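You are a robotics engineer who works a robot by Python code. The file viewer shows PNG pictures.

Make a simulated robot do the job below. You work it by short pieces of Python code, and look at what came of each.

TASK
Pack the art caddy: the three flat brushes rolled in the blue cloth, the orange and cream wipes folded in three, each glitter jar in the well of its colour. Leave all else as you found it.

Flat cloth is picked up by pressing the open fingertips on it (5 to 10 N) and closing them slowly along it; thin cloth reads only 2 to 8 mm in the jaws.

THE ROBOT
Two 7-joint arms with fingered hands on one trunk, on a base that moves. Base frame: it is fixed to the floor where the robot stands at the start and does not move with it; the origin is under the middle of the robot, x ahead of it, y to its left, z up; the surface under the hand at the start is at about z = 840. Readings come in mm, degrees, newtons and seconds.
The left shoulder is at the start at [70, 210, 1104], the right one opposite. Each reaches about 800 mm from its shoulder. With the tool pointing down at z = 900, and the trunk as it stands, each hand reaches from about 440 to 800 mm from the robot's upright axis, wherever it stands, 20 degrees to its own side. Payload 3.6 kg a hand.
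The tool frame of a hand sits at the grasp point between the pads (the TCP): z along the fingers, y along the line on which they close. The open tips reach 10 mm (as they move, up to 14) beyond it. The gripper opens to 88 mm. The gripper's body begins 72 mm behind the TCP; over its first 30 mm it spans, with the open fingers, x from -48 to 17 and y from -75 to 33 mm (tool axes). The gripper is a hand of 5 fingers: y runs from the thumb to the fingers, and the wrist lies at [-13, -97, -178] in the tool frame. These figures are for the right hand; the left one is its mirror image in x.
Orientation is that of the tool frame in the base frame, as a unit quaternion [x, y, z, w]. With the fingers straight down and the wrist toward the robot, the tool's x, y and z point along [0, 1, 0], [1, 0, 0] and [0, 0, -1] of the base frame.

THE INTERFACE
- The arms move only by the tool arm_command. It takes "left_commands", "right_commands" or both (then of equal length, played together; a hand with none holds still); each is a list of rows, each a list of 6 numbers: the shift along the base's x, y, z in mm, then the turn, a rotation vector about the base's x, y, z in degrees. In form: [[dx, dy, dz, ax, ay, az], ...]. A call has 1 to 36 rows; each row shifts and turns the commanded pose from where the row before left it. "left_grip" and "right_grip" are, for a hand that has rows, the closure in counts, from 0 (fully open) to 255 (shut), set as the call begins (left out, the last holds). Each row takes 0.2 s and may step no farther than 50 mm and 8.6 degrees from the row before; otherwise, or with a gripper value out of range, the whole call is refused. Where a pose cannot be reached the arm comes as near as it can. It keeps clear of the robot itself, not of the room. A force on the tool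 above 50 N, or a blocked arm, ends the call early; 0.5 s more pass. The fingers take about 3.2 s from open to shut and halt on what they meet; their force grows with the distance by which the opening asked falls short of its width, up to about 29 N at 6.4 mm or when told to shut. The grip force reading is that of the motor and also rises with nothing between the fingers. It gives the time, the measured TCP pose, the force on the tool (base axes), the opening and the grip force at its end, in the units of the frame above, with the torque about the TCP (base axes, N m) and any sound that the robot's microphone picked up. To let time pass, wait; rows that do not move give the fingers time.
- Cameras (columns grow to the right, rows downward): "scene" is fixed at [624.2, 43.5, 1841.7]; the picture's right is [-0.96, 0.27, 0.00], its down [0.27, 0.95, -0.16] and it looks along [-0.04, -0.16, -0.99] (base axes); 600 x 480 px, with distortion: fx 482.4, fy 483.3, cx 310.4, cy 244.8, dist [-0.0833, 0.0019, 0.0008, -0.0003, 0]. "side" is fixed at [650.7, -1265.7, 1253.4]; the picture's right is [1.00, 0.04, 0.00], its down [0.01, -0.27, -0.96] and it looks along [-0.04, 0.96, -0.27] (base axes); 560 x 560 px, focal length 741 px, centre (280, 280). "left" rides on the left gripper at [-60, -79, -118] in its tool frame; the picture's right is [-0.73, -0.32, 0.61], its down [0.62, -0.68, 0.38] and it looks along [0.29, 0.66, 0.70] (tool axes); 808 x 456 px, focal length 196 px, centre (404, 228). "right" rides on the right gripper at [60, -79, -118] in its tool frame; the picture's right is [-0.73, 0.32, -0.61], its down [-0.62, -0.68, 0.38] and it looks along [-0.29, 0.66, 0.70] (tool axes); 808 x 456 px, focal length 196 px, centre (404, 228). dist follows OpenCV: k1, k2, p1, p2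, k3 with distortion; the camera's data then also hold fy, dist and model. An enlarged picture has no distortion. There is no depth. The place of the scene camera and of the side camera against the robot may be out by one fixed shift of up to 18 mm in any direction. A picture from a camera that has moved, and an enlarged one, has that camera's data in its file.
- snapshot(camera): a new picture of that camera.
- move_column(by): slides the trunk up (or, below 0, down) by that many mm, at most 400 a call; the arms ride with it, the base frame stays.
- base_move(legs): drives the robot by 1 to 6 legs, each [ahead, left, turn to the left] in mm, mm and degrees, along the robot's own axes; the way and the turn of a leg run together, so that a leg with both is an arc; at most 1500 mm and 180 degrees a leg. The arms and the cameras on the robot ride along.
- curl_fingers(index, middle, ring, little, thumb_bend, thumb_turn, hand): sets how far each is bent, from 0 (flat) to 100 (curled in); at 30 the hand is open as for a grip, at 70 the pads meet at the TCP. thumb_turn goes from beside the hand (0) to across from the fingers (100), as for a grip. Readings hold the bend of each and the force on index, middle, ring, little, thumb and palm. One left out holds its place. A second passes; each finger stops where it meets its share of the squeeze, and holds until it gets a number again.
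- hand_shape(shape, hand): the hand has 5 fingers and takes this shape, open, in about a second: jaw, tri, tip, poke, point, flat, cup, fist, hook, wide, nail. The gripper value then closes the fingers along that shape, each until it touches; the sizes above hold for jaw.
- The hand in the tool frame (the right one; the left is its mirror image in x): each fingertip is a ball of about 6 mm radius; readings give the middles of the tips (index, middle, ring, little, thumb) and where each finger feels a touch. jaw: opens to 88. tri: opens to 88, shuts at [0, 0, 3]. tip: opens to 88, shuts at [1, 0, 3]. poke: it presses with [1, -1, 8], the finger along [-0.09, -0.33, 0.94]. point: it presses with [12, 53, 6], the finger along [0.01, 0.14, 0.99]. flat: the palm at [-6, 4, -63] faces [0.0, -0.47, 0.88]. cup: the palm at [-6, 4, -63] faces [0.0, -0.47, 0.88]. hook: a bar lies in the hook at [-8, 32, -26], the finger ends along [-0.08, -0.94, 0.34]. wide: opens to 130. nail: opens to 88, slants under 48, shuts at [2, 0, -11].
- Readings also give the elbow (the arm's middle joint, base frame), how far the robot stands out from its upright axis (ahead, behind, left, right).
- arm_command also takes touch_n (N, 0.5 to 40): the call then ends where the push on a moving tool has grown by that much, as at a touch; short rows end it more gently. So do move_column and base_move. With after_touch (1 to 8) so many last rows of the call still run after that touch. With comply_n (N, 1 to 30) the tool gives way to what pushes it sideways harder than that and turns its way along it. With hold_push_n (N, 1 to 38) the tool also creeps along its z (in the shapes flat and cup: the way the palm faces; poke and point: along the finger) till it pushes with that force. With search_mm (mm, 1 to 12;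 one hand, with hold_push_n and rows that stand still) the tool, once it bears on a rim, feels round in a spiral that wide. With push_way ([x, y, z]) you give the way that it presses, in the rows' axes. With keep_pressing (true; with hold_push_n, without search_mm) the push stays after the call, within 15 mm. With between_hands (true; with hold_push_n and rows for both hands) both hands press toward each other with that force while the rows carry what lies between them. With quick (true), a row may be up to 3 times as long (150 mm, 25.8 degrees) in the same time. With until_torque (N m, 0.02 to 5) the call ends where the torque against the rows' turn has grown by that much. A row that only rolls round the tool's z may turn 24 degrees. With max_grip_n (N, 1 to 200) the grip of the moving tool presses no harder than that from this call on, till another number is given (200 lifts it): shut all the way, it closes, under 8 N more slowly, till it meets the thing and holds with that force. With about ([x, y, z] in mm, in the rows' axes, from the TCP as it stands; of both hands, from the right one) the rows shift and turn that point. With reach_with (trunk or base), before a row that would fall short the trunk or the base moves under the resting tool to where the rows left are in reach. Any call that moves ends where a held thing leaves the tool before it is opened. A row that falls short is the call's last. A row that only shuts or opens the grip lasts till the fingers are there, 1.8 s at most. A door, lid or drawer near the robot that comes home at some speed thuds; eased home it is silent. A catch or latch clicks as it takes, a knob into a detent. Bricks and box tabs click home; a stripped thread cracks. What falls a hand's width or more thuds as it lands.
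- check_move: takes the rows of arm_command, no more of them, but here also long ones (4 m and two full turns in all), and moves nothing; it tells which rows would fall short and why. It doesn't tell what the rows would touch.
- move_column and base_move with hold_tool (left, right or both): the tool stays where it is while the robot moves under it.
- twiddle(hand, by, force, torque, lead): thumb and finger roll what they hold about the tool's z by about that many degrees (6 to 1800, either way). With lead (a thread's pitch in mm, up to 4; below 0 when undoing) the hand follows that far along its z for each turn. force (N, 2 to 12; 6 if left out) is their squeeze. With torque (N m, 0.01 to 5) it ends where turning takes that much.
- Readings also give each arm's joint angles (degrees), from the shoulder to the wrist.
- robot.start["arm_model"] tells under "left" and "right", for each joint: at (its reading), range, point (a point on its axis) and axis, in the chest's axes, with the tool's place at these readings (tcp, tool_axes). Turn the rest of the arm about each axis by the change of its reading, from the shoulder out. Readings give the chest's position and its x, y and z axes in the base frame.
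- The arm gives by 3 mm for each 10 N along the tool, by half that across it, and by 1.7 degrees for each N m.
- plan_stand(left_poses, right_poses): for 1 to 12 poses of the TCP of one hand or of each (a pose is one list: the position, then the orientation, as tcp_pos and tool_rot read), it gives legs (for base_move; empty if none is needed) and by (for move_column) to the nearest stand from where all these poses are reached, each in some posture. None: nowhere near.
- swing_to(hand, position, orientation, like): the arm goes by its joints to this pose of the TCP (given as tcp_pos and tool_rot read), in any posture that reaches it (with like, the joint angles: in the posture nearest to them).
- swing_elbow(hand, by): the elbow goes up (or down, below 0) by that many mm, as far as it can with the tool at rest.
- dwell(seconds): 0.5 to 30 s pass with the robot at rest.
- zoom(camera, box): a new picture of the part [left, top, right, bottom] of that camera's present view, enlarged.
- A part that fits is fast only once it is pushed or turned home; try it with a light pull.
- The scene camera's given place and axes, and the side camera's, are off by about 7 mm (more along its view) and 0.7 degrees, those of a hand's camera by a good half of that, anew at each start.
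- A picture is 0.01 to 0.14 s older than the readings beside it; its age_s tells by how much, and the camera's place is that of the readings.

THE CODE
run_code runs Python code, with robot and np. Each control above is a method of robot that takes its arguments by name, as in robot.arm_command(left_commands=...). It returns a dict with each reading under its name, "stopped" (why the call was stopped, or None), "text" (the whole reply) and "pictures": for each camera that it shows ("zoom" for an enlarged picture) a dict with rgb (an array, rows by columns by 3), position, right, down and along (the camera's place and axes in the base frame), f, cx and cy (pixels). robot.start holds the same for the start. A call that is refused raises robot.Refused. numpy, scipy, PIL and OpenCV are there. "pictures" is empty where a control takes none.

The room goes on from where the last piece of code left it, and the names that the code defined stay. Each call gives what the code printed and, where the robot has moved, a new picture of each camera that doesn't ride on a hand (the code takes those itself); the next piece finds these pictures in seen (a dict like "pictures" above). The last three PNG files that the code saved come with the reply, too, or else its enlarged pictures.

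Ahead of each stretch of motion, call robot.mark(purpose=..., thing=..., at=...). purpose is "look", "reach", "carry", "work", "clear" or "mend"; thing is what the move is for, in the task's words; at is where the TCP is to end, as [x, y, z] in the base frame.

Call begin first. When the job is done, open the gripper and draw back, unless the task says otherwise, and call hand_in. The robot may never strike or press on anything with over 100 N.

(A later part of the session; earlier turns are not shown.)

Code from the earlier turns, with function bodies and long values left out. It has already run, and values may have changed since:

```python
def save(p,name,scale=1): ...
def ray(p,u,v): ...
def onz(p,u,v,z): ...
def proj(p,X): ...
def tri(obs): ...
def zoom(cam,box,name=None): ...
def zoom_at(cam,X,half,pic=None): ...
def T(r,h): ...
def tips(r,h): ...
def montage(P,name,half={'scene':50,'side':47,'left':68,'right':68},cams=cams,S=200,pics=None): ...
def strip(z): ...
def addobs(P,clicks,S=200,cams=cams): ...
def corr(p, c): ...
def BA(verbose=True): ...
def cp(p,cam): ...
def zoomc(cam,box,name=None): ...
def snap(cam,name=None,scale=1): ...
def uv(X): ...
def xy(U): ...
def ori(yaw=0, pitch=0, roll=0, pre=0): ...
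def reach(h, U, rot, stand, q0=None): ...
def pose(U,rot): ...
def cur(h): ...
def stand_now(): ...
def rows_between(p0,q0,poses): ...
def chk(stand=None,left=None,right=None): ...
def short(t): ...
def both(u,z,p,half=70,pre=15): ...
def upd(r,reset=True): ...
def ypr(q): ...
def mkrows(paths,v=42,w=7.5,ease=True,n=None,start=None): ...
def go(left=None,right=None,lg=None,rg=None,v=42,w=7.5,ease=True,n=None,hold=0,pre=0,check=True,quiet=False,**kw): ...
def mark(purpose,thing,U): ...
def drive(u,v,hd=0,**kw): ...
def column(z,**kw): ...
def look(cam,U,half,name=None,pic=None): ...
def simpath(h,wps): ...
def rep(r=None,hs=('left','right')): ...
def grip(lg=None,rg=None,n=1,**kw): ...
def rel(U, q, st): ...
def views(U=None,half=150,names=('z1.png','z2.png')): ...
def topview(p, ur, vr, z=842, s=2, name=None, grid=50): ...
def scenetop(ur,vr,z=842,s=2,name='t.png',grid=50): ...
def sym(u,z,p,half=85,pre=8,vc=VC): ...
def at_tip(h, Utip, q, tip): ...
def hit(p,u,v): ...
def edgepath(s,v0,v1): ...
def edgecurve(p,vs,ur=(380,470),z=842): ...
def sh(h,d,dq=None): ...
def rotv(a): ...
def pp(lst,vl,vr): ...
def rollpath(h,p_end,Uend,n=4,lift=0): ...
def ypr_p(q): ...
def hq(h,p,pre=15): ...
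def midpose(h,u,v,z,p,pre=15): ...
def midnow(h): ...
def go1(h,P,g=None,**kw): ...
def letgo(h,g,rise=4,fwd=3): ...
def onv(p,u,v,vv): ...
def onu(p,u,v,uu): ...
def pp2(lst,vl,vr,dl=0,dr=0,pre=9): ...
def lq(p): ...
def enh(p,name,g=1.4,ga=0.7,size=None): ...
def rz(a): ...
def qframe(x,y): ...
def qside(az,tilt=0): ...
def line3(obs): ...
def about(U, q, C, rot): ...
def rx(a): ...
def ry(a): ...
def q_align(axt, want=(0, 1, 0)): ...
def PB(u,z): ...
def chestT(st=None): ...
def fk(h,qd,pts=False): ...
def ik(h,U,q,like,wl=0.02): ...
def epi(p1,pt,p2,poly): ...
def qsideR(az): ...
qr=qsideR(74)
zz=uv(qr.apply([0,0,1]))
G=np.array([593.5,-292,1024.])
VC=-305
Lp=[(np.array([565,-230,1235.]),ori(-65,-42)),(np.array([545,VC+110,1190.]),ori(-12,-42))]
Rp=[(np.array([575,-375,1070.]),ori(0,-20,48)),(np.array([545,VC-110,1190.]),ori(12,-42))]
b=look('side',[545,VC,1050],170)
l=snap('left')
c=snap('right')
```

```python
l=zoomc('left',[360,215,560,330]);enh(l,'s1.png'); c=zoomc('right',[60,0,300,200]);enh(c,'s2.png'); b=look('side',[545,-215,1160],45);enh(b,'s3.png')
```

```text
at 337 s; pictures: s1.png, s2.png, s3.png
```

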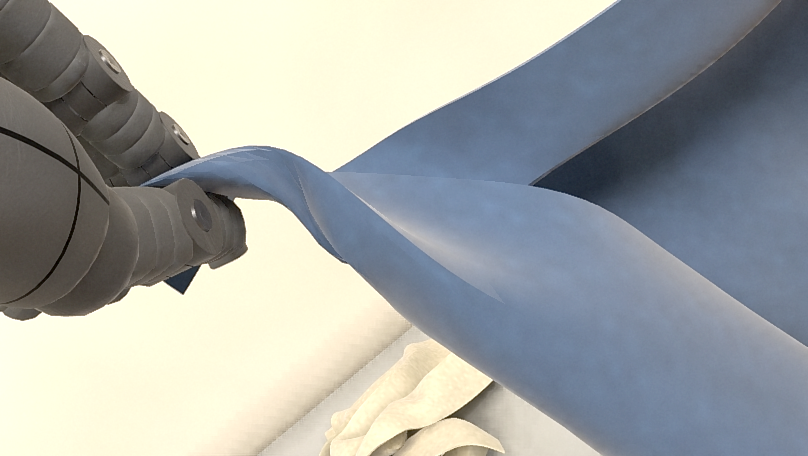

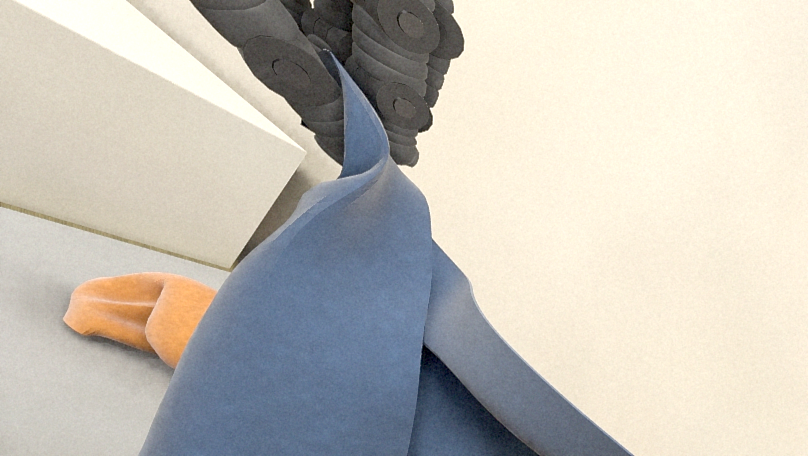

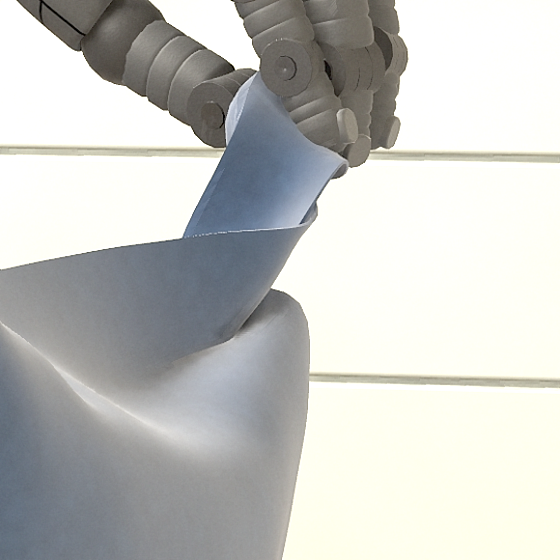

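```python
for o in [(-95,-42,30),(-110,-42,0),(-110,-20,20),(-90,-60,40),(-120,-10,10),(-100,-30,45)]:
    q=ori(*o); E1=uv(q.apply([-1,0,0])); E2=uv(q.apply([-.5,0,.87]))
    res=[]
    for U in ([520,-185,1180],[425,-185,1110]):
        res.append(short(chk(left=[(np.array([530,-190,1185.]),ori(o[0]/2,o[1],o[2]/2)),(np.array(U,float),q)]))[:100])
    print(o,np.round(E1,2).tolist(),np.round(E2,2).tolist(),res)
for o in [(45,-35,0),(60,-35,0),(30,-10,0),(40,-20,-20)]:
    print('R',o,[short(chk(right=[(np.array([530,-420,1185.]),ori(*o)),(np.array(U,float),ori(*o))]))[:100] for U in ([520,-425,1180],[425,-425,1110])])
```

```text
(-95, -42, 30) [-0.89, -0.26, -0.37] [-0.06, -0.67, -0.75] ['every row is in reach', 'every row is in reach']
(-110, -42, 0) [-0.94, 0.34, -0.0] [-0.67, -0.38, -0.65] ['every row is in reach', 'every row is in reach']
(-110, -20, 20) [-0.92, 0.21, -0.32] [-0.28, -0.26, -0.93] ['every row is in reach', 'every row is in reach']
(-90, -60, 40) [-0.77, -0.56, -0.32] [0.18, -0.86, -0.49] ['left hand would fall short: row 1, 2 (row 1: joint 4 at its end (1 is at the shoulder); short by 17.', 'left hand would fall short: row 1, 2 (row 1: joint 4 at its end (1 is at the shoulder); short by 17.']
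(-120, -10, 10) [-0.87, 0.47, -0.17] [-0.38, 0.03, -0.93] ['every row is in reach', 'every row is in reach']
(-100, -30, 45) [-0.76, -0.23, -0.61] [0.17, -0.52, -0.84] ['every row is in reach', 'left hand would fall short: row 2 (row 2: joint 4 at its end (1 is at the shoulder); short by 102.0 ']
R (45, -35, 0) ['every row is in reach', 'right hand would fall short: row 2 (row 2: joint 4 at its end (1 is at the shoulder); short by 66.0 ']
R (60, -35, 0) ['every row is in reach', 'every row is in reach']
R (30, -10, 0) ['every row is in reach', 'right hand would fall short: row 2 (row 2: joint 4 at its end (1 is at the shoulder); short by 47.0 ']
R (40, -20, -20) ['every row is in reach', 'right hand would fall short: row 2 (row 2: joint 4 at its end (1 is at the shoulder); short by 98.0 ']
at 337 s; pictures: scene, side
```

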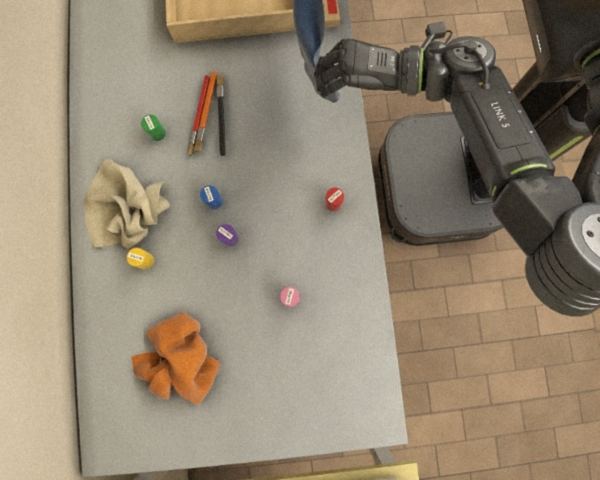

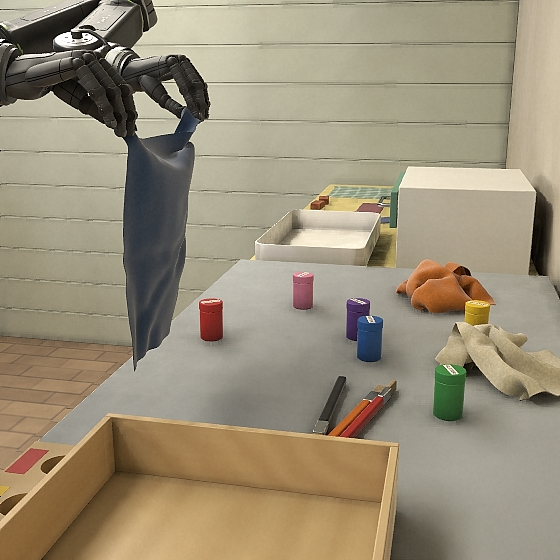

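```python
mark('carry','blue cloth: spread it and bring it to the table edge',[490,VC-120,1175])
Lp=[(np.array([525,VC+115,1185.]),ori(-60,-40,8)),(np.array([490,VC+120,1175.]),ori(-112,-35,15))]
Rp=[(np.array([535,VC-115,1185.]),ori(38,-36)),(np.array([490,VC-120,1175.]),ori(55,-30))]
r=go(left=Lp,right=Rp,v=25,w=6.5,hold=3)
b=look('side',[490,VC,1030],170);enh(b,'s3.png'); l=snap('left');enh(l,'s1.png'); c=snap('right');enh(c,'s2.png')
```

```text
>> left_mean force [-0.5, -5.65, 0.54]
  >> right_mean force [2.29, 4.84, -0.81]
  >> stops so far 1, the hardest at 97 N
L t=341.2 uv [ 490.4 -184.7 1175. ] ypr [-112.1  -35.1   15.2] F [ 0.5 -5.9  0.3] w 0.0 g 14.1 ff [0.1, 0.0, 0.0, 0.0, 0.0, 0.0] q [117, 59, -122, 105, -2, 57, 74] elz 1314.0
R t=341.2 uv [ 490.1 -424.1 1176. ] ypr [ 55.1 -30.    0.1] F [ 1.5  5.3 -0.5] w 0.0 g 6.7 ff [0.1, 0.0, 0.1, 0.0, 0.1, 0.1] q [53, 71, -40, 134, 87, -41, 4] elz 1194.0
at 342 s; pictures: scene, side, s3.png, s1.png, s2.png
```

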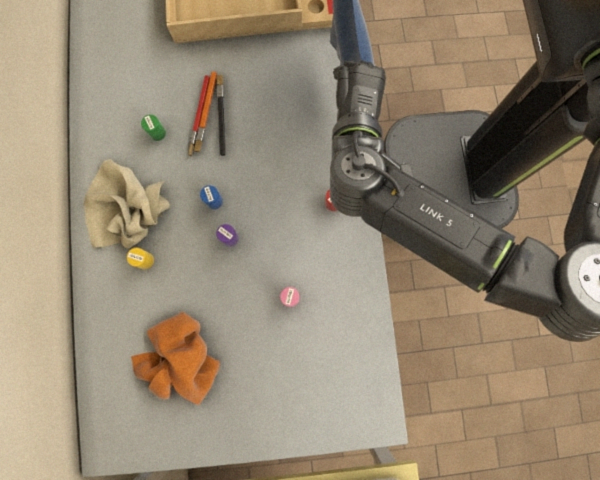

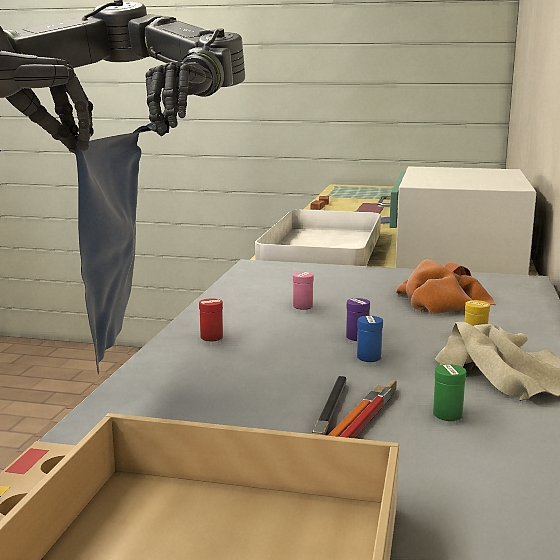

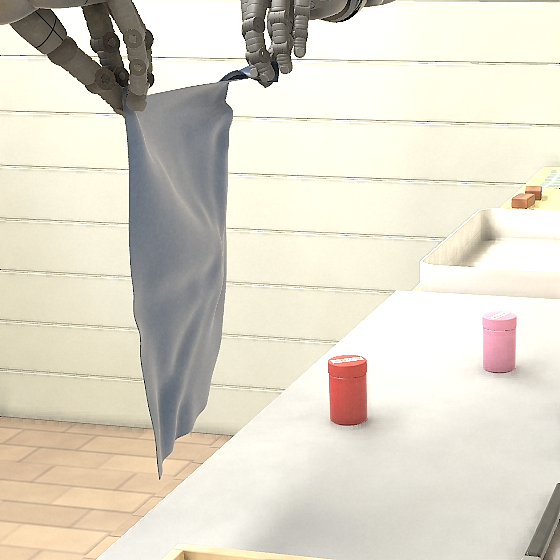

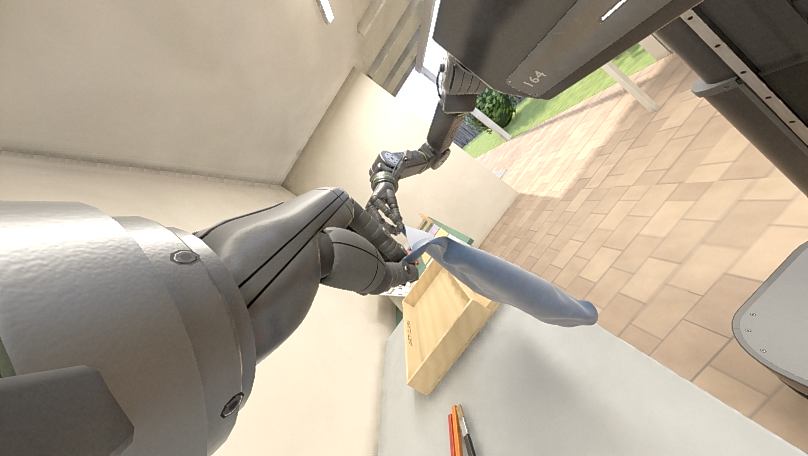

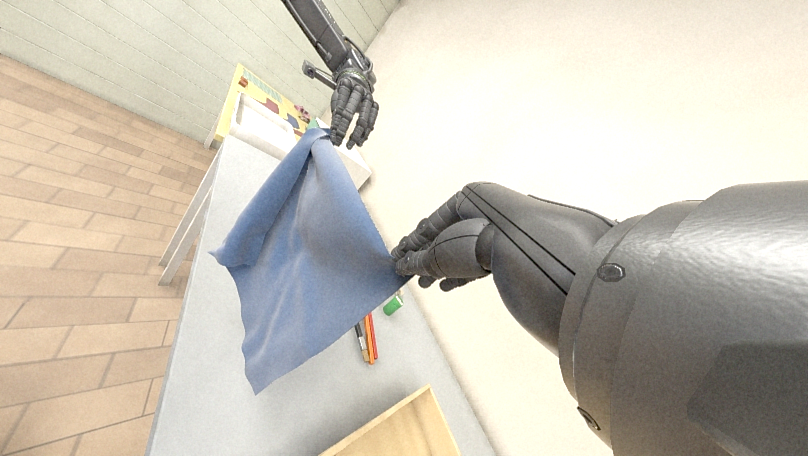

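```python
Lp=[(np.array([478,VC+115,1172.]),ori(-114,-35,17)),(np.array([445,VC+114,1165.]),ori(-122,-30,22))]
Rp=[(np.array([478,VC-115,1172.]),ori(56,-30)),(np.array([430,VC-114,1165.]),ori(62,-32))]
r=go(left=Lp,right=Rp,v=20,w=5,hold=2)
c=look('right',[430,VC+90,1020],130);enh(c,'s2.png',g=1.1); l=look('left',[430,VC+90,1020],170);enh(l,'s1.png',g=1.1); a=look('scene',[430,VC+40,1000],60);enh(a,'s3.png')
```

```text
>> left_mean force [0.12, -2.1, 0.13]
  >> right_mean force [1.83, 1.23, -0.25]
  >> stops so far 1, the hardest at 97 N
L t=343.3 uv [ 445.2 -190.9 1165.7] ypr [-122.3  -30.3   22.1] F [ 0.6 -2.   0. ] w 0.0 g 14.2 ff [0.0, 0.0, 0.0, 0.0, 0.0, 0.0] q [119, 63, -122, 115, -8, 55, 71] elz 1311.0
R t=343.3 uv [ 430.7 -419.3 1165.5] ypr [ 61.8 -31.9   0.1] F [ 2.1  1.7 -0.4] w 0.0 g 6.7 ff [0.0, 0.1, 0.0, 0.1, 0.0, 0.1] q [45, 82, -38, 143, 99, -30, -7] elz 1221.0
at 345 s; pictures: scene, side, s2.png, s1.png, s3.png
```

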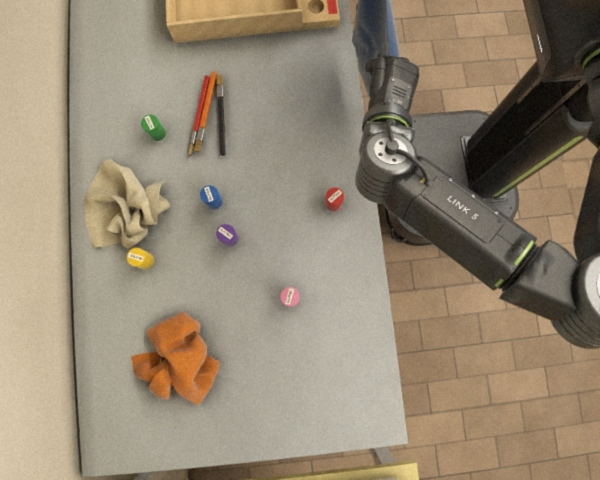

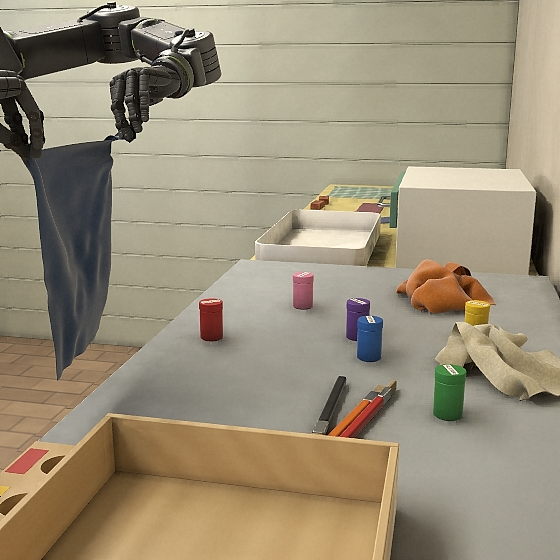

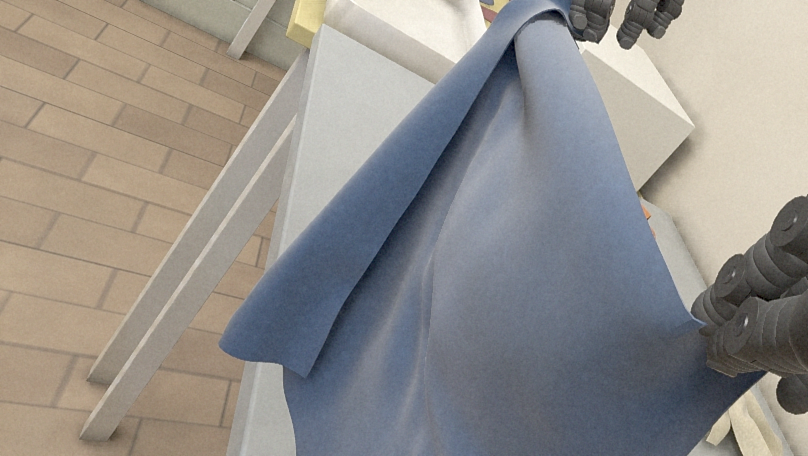

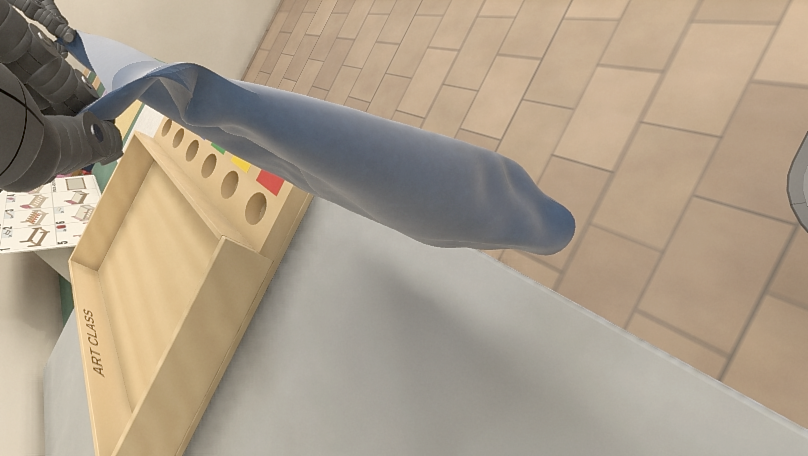

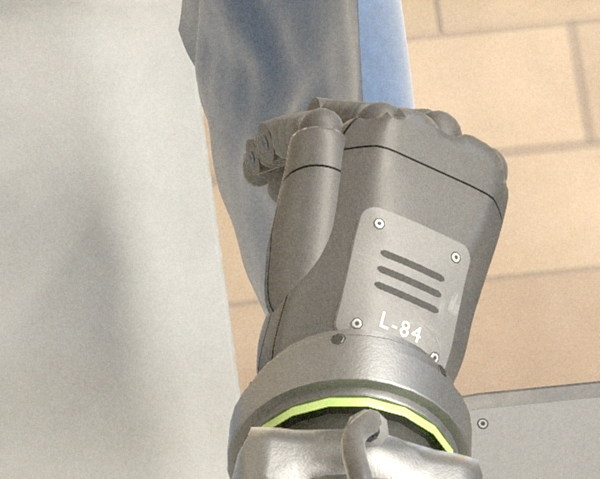

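```python
mark('mend','blue cloth: grip the twisted corner anew',[595,-235,1025])
Lp=[(np.array([520,-200,1130.]),ori(-105,-32,10)),(np.array([585,-262,1058.]),ori(-80,-35,-10))]
Rp=[(np.array([510,-400,1215.]),ori(52,-38)),(np.array([580,-365,1252.]),ori(45,-42))]
print([np.linalg.norm(a[0]-b[0]) for a,b in zip(Lp,Rp)])
r=go(left=Lp,right=Rp,v=28,w=6)
grip(lg=170,n=2)
r=go(left=[(np.array([590,-225,1040.]),ori(-45,-25,-45)),(np.array([598,-232,1025.]),qside(-85))],v=25,w=7,hold=4)
l=look('left',[585,-340,1030],150);enh(l,'s1.png',g=1.1); b=look('side',[585,-340,1040],150);enh(b,'s2.png'); a=look('scene',[585,-340,1020],50);enh(a,'s3.png')
```

```text
[np.float64(217.54309917807092), np.float64(219.70434679359442)]
  >> stops so far 1, the hardest at 97 N
L t=347.4 uv [ 584.7 -261.6 1058.6] ypr [-80.2 -35.4 -10. ] F [ 0.2 -0.2  0.5] w 0.0 g 14.3 ff [0.1, 0.0, 0.0, 0.1, 0.1, 0.0] q [98, 38, -121, 85, 11, 43, 79] elz 1265.0
R t=347.4 uv [ 579.8 -365.7 1252.8] ypr [ 44.9 -41.8   0.4] F [ 0.9 -0.  -1.2] w 0.0 g 7.4 ff [0.1, 0.0, 0.0, 0.0, 0.1, 0.0] q [64, 49, -44, 123, 60, -47, 26] elz 1172.0
  >> left_mean force [0.25, -0.53, 0.68]
  >> right_mean force [1.18, -0.34, -1.19]
  >> stops so far 1, the hardest at 97 N
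L t=348.6 uv [ 585.  -261.6 1059. ] ypr [-80.2 -35.4 -10. ] F [ 0.3 -0.4  0.8] w 29.2 g 0.0 ff [0.1, 0.0, 0.1, 0.0, 0.0, 0.1] q [98, 38, -121, 85, 11, 43, 79] elz 1265.0
  >> left_mean force [-2.13, -1.16, 2.34]
  >> right_mean force [1.05, -0.29, -1.02]
  >> stops so far 1, the hardest at 97 N
L t=352.9 uv [ 598.4 -231.4 1025.8] ypr [  5.2  -0.1 -89.8] F [-1.8 -1.4  2.2] w 29.6 g 0.1 ff [0.0, 0.0, 0.1, 0.0, 0.0, 0.0] q [59, 52, -92, 100, 80, 23, 75] elz 1135.0
at 354 s; pictures: scene, side, s1.png, s2.png, s3.png
```

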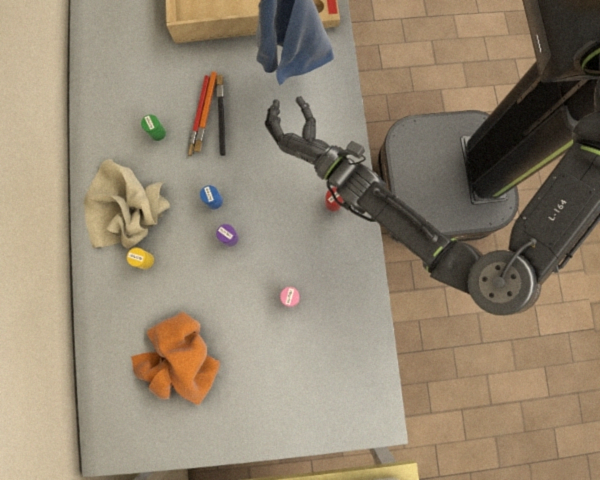

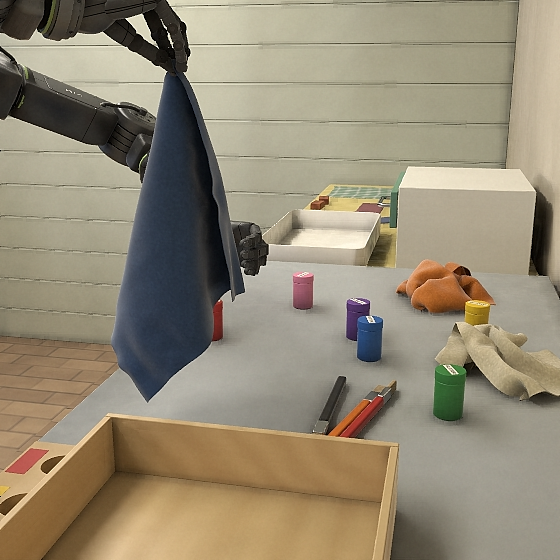

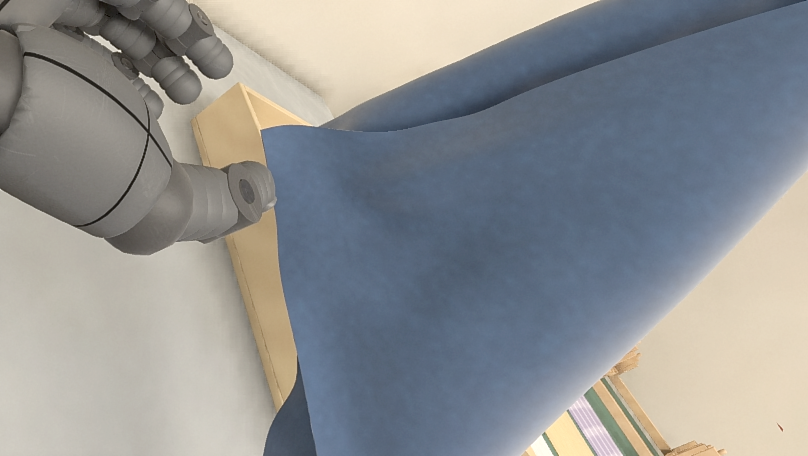

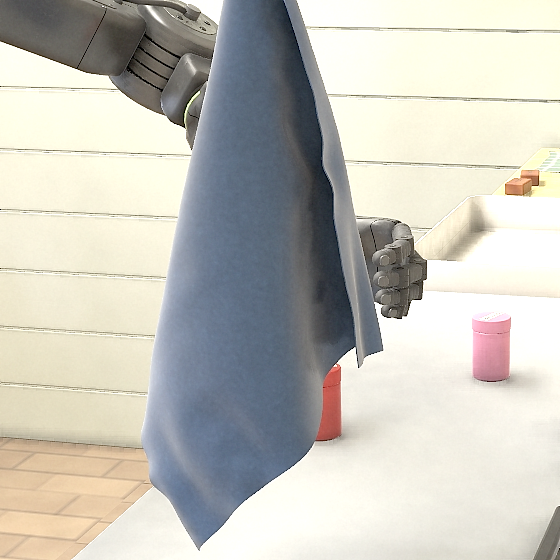

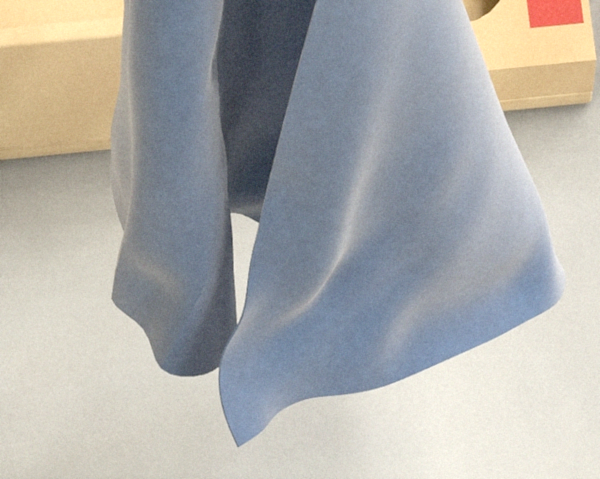

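```python
X,e=tri([(a,238,446),(l,261,130)]);Bn=uv(X);print('B',Bn,e)
edge=[(261,130),(290,125),(330,128),(380,132),(440,122),(490,110),(580,72)]
for pt in [(226,415),(219,372),(238,325),(258,240)]: print('edge',epi(a,pt,l,edge))
hem=[(261,130),(270,170),(277,225),(283,285),(297,355),(316,455)]
for pt in [(260,431),(285,408),(340,393),(400,380)]: print('hem',epi(a,pt,l,hem))
```

```text
B [ 614.1 -271.5 1020.2] [1.9111786681326939, 1.9111786681328329]
edge (0.11512856674513638, array([ 615.5, -279.9, 1027.7]), array([292. , 125.2]))
edge (0.024648922601005464, array([ 616.2, -292.1, 1032.3]), array([318. , 127.1]))
edge (0.12986292517650588, array([ 608.7, -300. , 1044.8]), array([362.5, 130.6]))
edge (0.0534622291127081, array([ 599.6, -311.8, 1071. ]), array([447.5, 120.2]))
hem (0.02352305289566725, array([ 605.4, -282.6, 1010.5]), array([270.7, 175.5]))
hem (0.03189986027754932, array([ 596.5, -295.7,  999.5]), array([276.3, 219.5]))
hem (0.005843065796254022, array([ 577.8, -305.9,  986.9]), array([283.7, 288.5]))
hem (0.01803989935244828, array([ 557.1, -312.9,  978.8]), array([297.9, 360. ]))
at 354 s; pictures: none, as the robot has not moved
```

```python
def qyz(y,z):
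    z=np.array(z,float);z/=np.linalg.norm(z);y=np.array(y,float);y-=z*(z@y);return qframe(np.cross(y,z),y)
q=qyz([.95,-.22,-.22],[-.27,-.9,-.33]); zz=uv(q.apply([0,0,1]))
G=at_tip('left',[606.5,-291,1021.5],q,[0,0,3]);print(G[0],ypr(q))
mark('mend','blue cloth: corner',G[0])
r=go(left=[(G[0]-32*zz,q),G],lg=175,v=18,w=6,hold=1)
l=look('left',G[0],110);enh(l,'s1.png',g=1.1); a=look('scene',G[0],40);enh(a,'s3.png')
```

```text
[ 607.3 -288.3 1022.5] [-12.3  12.4 -70.2]
  >> stops so far 1, the hardest at 97 N
L t=356.8 uv [ 607.4 -287.7 1023.7] ypr [-12.4  12.1 -70.1] F [-0.9 -1.5  1.2] w 28.6 g 0.1 ff [0.0, 0.0, 0.1, 0.0, 0.1, 0.1] q [97, 35, -130, 91, 46, 18, 131] elz 1259.0
at 357 s; pictures: scene, side, s1.png, s3.png
```

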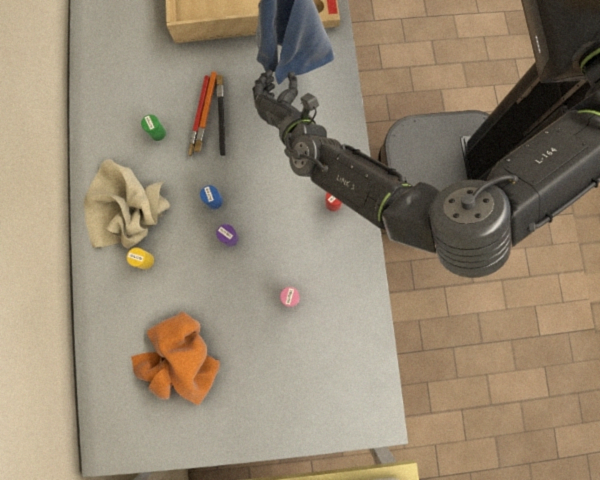

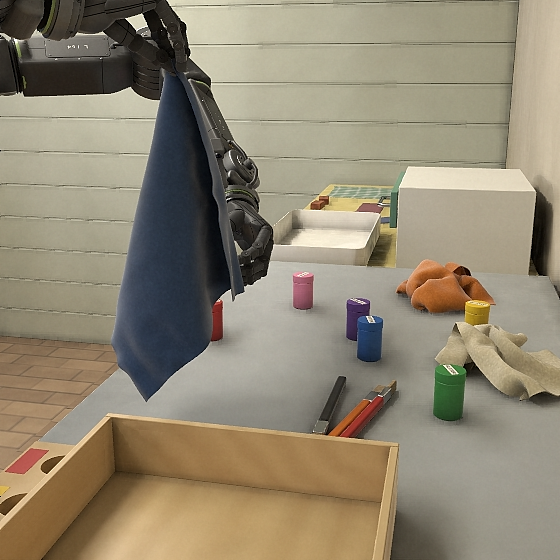

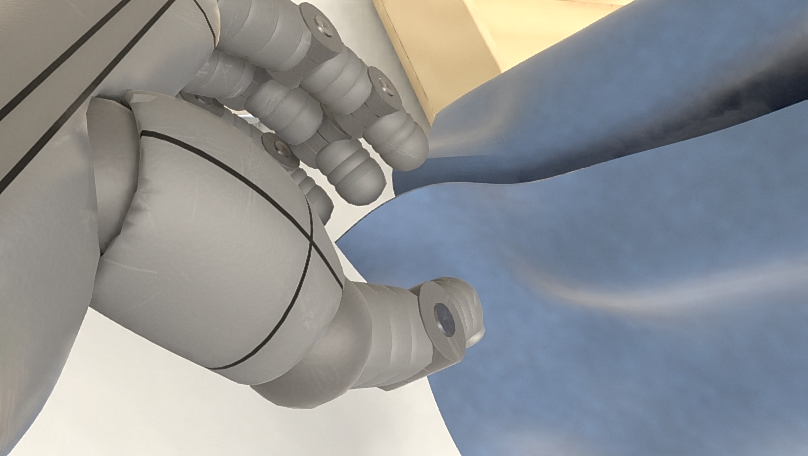

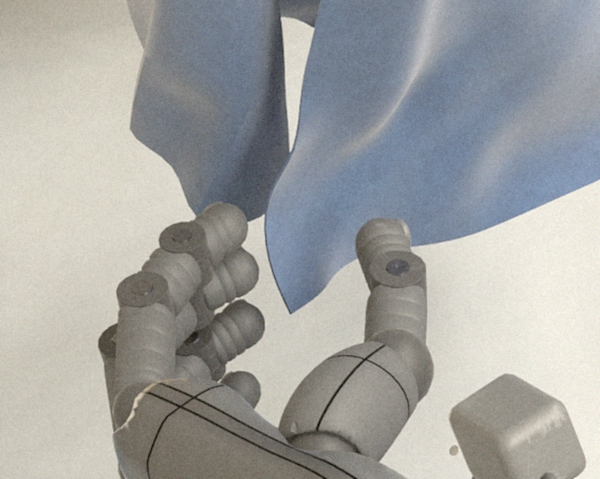

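```python
r=grip(lg=255,n=8,max_grip_n=7)
if not r['stopped']:
    print(np.linalg.norm(cur('left')[0]-cur('right')[0]))
    mark('carry','blue cloth: spread it and bring it to the table edge',[450,VC-114,1165])
    Lp=[(np.array([560,-225,1085.]),ori(-32,-10,-35)),(np.array([470,VC+114,1165.]),ori(-48,-30))]
    Rp=[(np.array([545,-395,1220.]),ori(46,-36)),(np.array([470,VC-114,1165.]),ori(48,-30))]
    print(np.linalg.norm(Lp[0][0]-Rp[0][0]))
    r=go(left=Lp,right=Rp,v=28,w=6.5,hold=3)
    b=look('side',[470,VC,1030],170);enh(b,'s3.png'); l=snap('left');enh(l,'s1.png',g=1.1); c=snap('right');enh(c,'s2.png',g=1.1)
```

```text
>> left_mean force [-1.16, -1.25, 1.43]
  >> right_mean force [1.27, -0.39, -0.94]
  >> stops so far 1, the hardest at 97 N
L t=359.6 uv [ 607.4 -287.6 1023.6] ypr [-12.3  12.1 -70.2] F [-1.  -1.3  1.2] w 0.0 g 7.4 ff [0.0, 0.0, 0.0, 0.1, 0.1, 0.0] q [97, 35, -130, 91, 46, 18, 131] elz 1259.0
242.94466448144092
217.60055146988944
  >> left_mean force [0.44, -0.12, -0.62]
  >> right_mean force [1.26, -0.25, -0.91]
  >> stops so far 1, the hardest at 97 N
L t=363.8 uv [ 469.2 -190.7 1165.9] ypr [-48.4 -30.3   0.3] F [ 0.6 -0.1 -0.5] w 0.0 g 3.1 ff [0.1, 0.1, 0.0, 0.1, 0.0, 0.1] q [149, 67, -147, 144, 37, -17, 69] elz 1345.0
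R t=363.8 uv [ 470.  -418.9 1165.8] ypr [ 47.9 -30.    0.1] F [ 1.3 -0.2 -0.8] w 0.0 g 7.4 ff [0.1, 0.0, 0.0, 0.0, 0.0, 0.0] q [51, 74, -41, 143, 69, -41, 25] elz 1196.0
at 365 s; pictures: scene, side, s3.png, s1.png, s2.png
```

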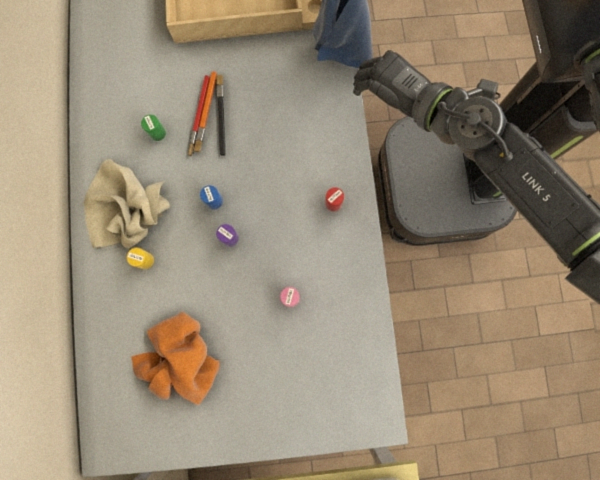

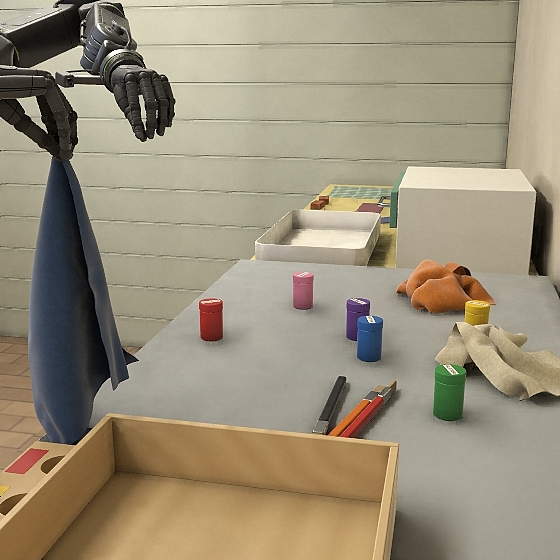

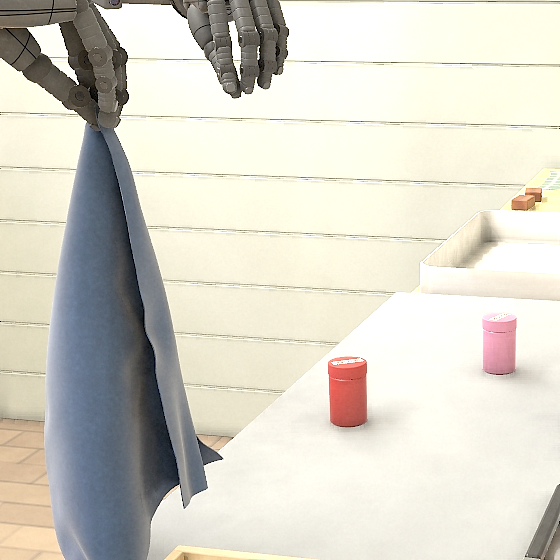

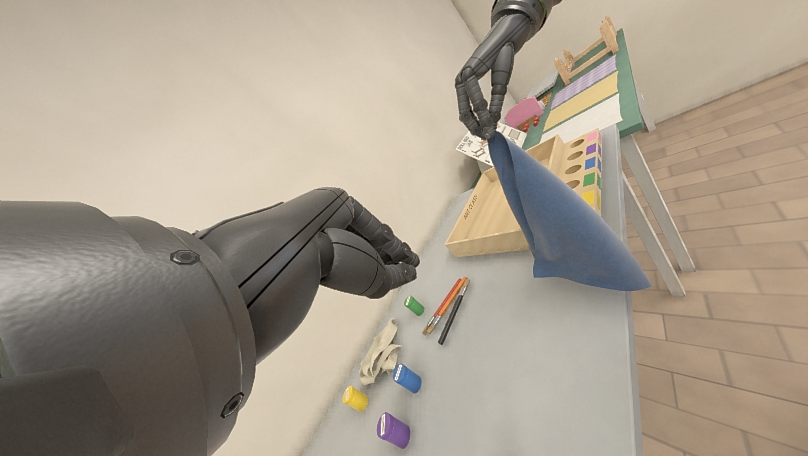

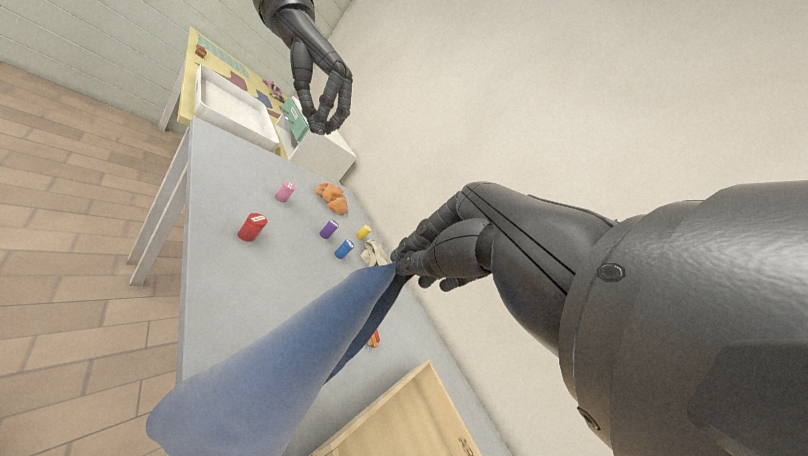

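```python
mark('mend','blue cloth: grip the corner again',[598,-232,1025])
Rp=[(np.array([520,-385,1235.]),ori(46,-38)),(np.array([580,-365,1252.]),ori(45,-42))]
Lp=[(np.array([545,-200,1085.]),ori(-28,-12,-40)),(np.array([600,-228,1025.]),qside(-92))]
r=go(left=Lp,right=Rp,lg=170,v=26,w=7,hold=5)
l=look('left',[595,-310,1030],130);enh(l,'s1.png',g=1.1); b=look('side',[585,-340,1040],150);enh(b,'s2.png'); a=look('scene',[590,-320,1020],45);enh(a,'s3.png')
```

```text
>> left_mean force [-2.36, -1.33, 2.41]
  >> right_mean force [0.81, -0.3, -1.11]
  >> stops so far 1, the hardest at 97 N
L t=369.5 uv [ 600.1 -227.1 1025.4] ypr [ -1.9  -0.4 -89.7] F [-2.3 -1.9  2.6] w 28.2 g 0.0 ff [0.1, 0.0, 0.0, 0.1, 0.0, 0.0] q [72, 50, -109, 94, 66, 31, 96] elz 1170.0
R t=369.5 uv [ 580.6 -365.3 1252.5] ypr [ 44.7 -41.8   0.4] F [ 0.9 -0.  -0.8] w 0.0 g 7.0 ff [0.0, 0.0, 0.1, 0.1, 0.0, 0.1] q [64, 49, -43, 123, 60, -47, 26] elz 1170.0
at 371 s; pictures: scene, side, s1.png, s2.png, s3.png
```

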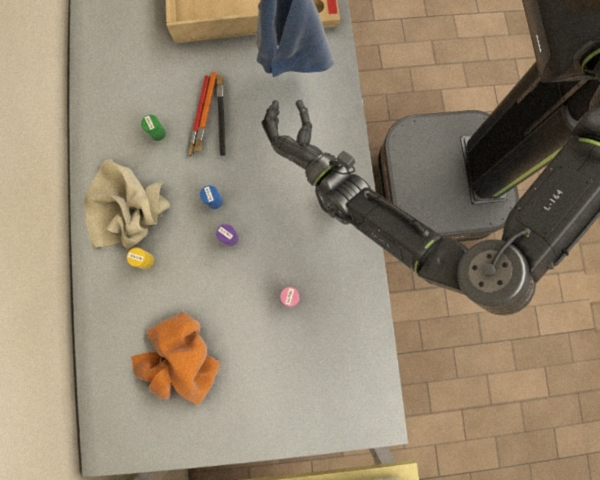

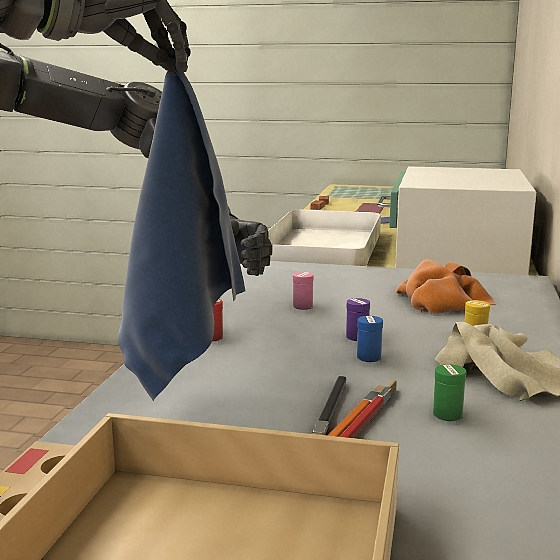

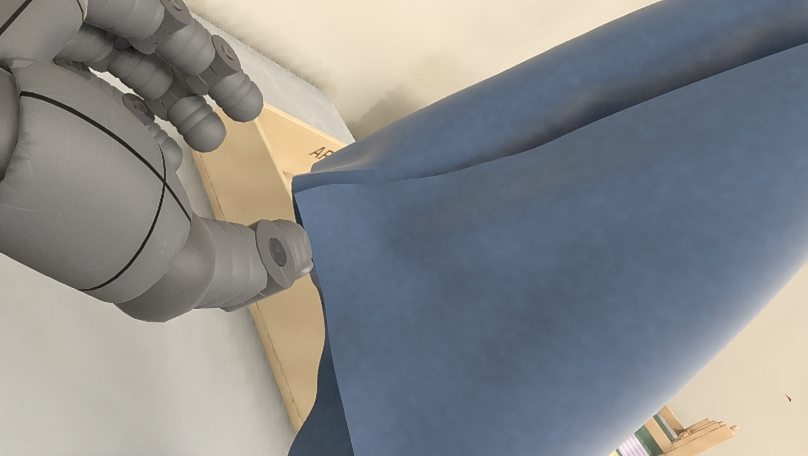

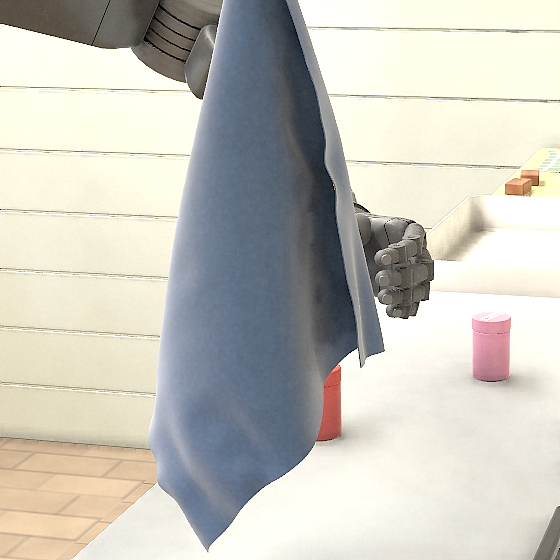

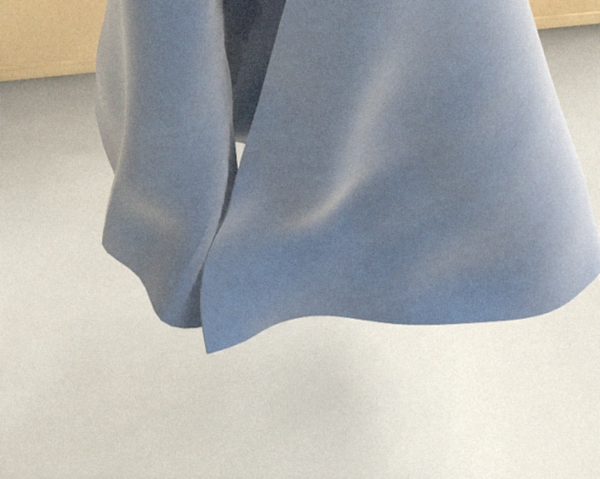

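```python
X,e=tri([(a,207,353),(l,297,192)]);Bn=uv(X);print('B',Bn,e)
edge=[(297,192),(340,183),(400,182),(450,173),(530,150),(600,115),(700,80)]
for pt in [(202,320),(202,275),(222,225),(245,145),(270,50)]: print('edge',epi(a,pt,l,edge))
hem=[(297,192),(308,240),(324,300),(338,380),(355,455)]
for pt in [(240,340),(280,320),(320,316),(380,323)]: print('hem',epi(a,pt,l,hem))
print('Cfold',epi(a,(185,327),l,[(315,163),(294,176),(293,200),(298,225)]))
```

```text
B [ 622.6 -296.6 1006.3] [0.8016980811055356, 0.8016980811053785]
edge (0.12268286759549808, array([ 622.1, -303.2, 1014.1]), array([324.9, 186.2]))
edge (0.12656878531760457, array([ 620.6, -312.6, 1021.9]), array([355. , 182.8]))
edge (0.05257031909083313, array([ 613.5, -319.4, 1035.2]), array([400., 182.]))
edge (0.044125811035638195, array([ 604.5, -326.1, 1062.4]), array([482. , 163.8]))
edge (0.06071926606434032, array([ 595.4, -326. , 1103.9]), array([605. , 113.2]))
hem (0.051801874946065585, array([ 612.1, -304.4,  998.8]), array([306.4, 232.8]))
hem (0.04818735307076165, array([ 599.9, -313.5,  991.4]), array([317.6, 276. ]))
hem (0.1999081071314368, array([ 588.1, -315.6,  987.6]), array([326.1, 312. ]))
hem (0.22335919473502788, array([ 570.5, -314. ,  983. ]), array([335.9, 368. ]))
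Cfold (0.06003803523898545, array([ 627.9, -311.6,  996. ]), array([293.8, 203.8]))
at 371 s; pictures: none, as the robot has not moved
```

```python
r=go(right=[(np.array([600,-355,1252.]),ori(97,-42))],left=[(np.array([585,-228,1022.]),qside(-95))],v=20,w=6,hold=5)
l=look('left',[575,-300,1020],130);enh(l,'s1.png',g=1.1); b=look('side',[585,-340,1020],110);enh(b,'s2.png'); a=look('scene',[580,-320,1020],45);enh(a,'s3.png')
```

```text
>> left_mean force [-1.89, -1.55, 2.46]
  >> right_mean force [1.64, 0.28, -0.32]
  >> stops so far 1, the hardest at 97 N
L t=374.1 uv [ 584.7 -227.4 1022.7] ypr [ -4.9   0.  -90.1] F [-1.3 -1.7  2.4] w 28.2 g 0.1 ff [0.1, 0.1, 0.0, 0.0, 0.1, 0.1] q [73, 50, -111, 95, 62, 33, 100] elz 1173.0
R t=374.1 uv [ 600.2 -354.8 1252.9] ypr [ 96.8 -42.    0.3] F [ 2.   0.9 -0.1] w 0.0 g 7.1 ff [0.0, 0.1, 0.0, 0.0, 0.0, 0.0] q [74, 30, -44, 73, 131, -77, -56] elz 1190.0
at 375 s; pictures: scene, side, s1.png, s2.png, s3.png
```

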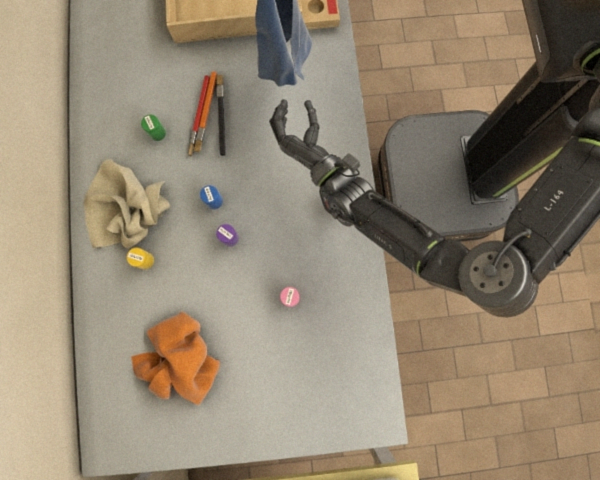

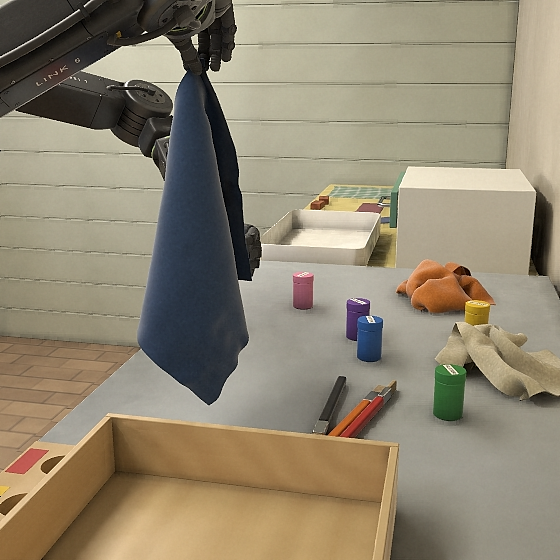

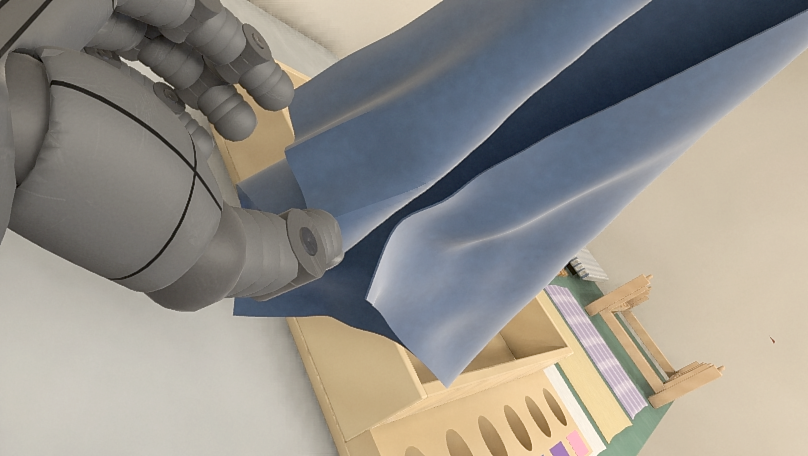

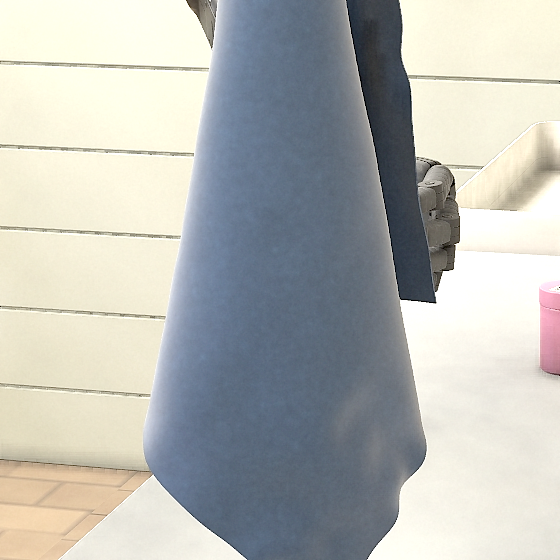

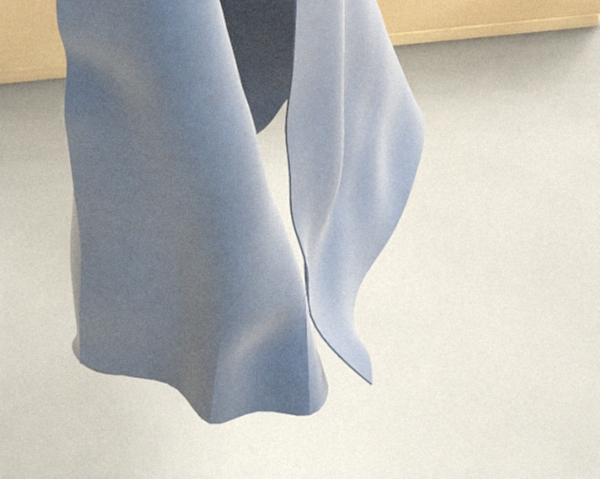

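```python
X,e=tri([(a,372,384),(l,367,299)]);Bn=uv(X);print('B',Bn,e)
edge=[(367,299),(378,265),(390,235),(405,217),(450,198),(480,173),(560,128),(650,88),(808,10)]
for pt in [(345,357),(315,322),(306,265),(292,210),(286,115)]: print('edge',epi(a,pt,l,edge))
hem=[(367,299),(385,315),(410,350),(447,386)]
for pt in [(360,345),(355,310),(375,265),(405,205),(423,140)]: print('hem',epi(a,pt,l,hem))
fold=[(340,250),(390,213),(440,178),(500,125),(560,65),(650,0)]
for pt in [(326,390),(310,310),(296,250),(270,180)]: print('fold',epi(a,pt,l,fold))
```

```text
B [ 561.9 -286.5 1001.7] [1.9184966585700207, 1.9184966585698782]
edge (0.0018078147724340853, array([ 571.7, -279.6, 1030. ]), array([409.5, 215.1]))
edge (0.9903757397415508, array([ 577.9, -295.3, 1023.1]), array([405., 217.]))
edge (0.0077906364427873225, array([ 578.9, -329.1,  994.6]), array([379.2, 262. ]))
edge (0.003464592370983094, array([ 582.2, -322.1, 1036. ]), array([456., 193.]))
edge (0.02628881125550041, array([ 582. , -325.4, 1076.6]), array([556. , 130.2]))
hem (0.9803855434488425, array([ 564.7, -302.4,  994.9]), array([367., 299.]))
hem (0.0377705818947961, array([ 565.8, -316.1,  989.6]), array([369.7, 301.4]))
hem (0.06681124920821933, array([ 558.1, -331.5,  986.8]), array([392.5, 325.5]))
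hem (0.028870553506750267, array([ 546.9, -353. ,  981.5]), array([419.2, 359. ]))
hem (0.12482311034881226, array([ 539. , -376.9,  976.1]), array([441.4, 380.6]))
fold (0.24691338605478097, array([ 577. , -285.4, 1001.7]), array([340., 250.]))
fold (0.019839655623576917, array([ 580.1, -293.3, 1032.7]), array([420., 192.]))
fold (0.0326564387498079, array([ 583. , -292.4, 1065.8]), array([500., 125.]))
fold (0.08063311716913764, array([ 588.4, -294.4, 1097.1]), array([578.,  52.]))
at 375 s; pictures: none, as the robot has not moved
```

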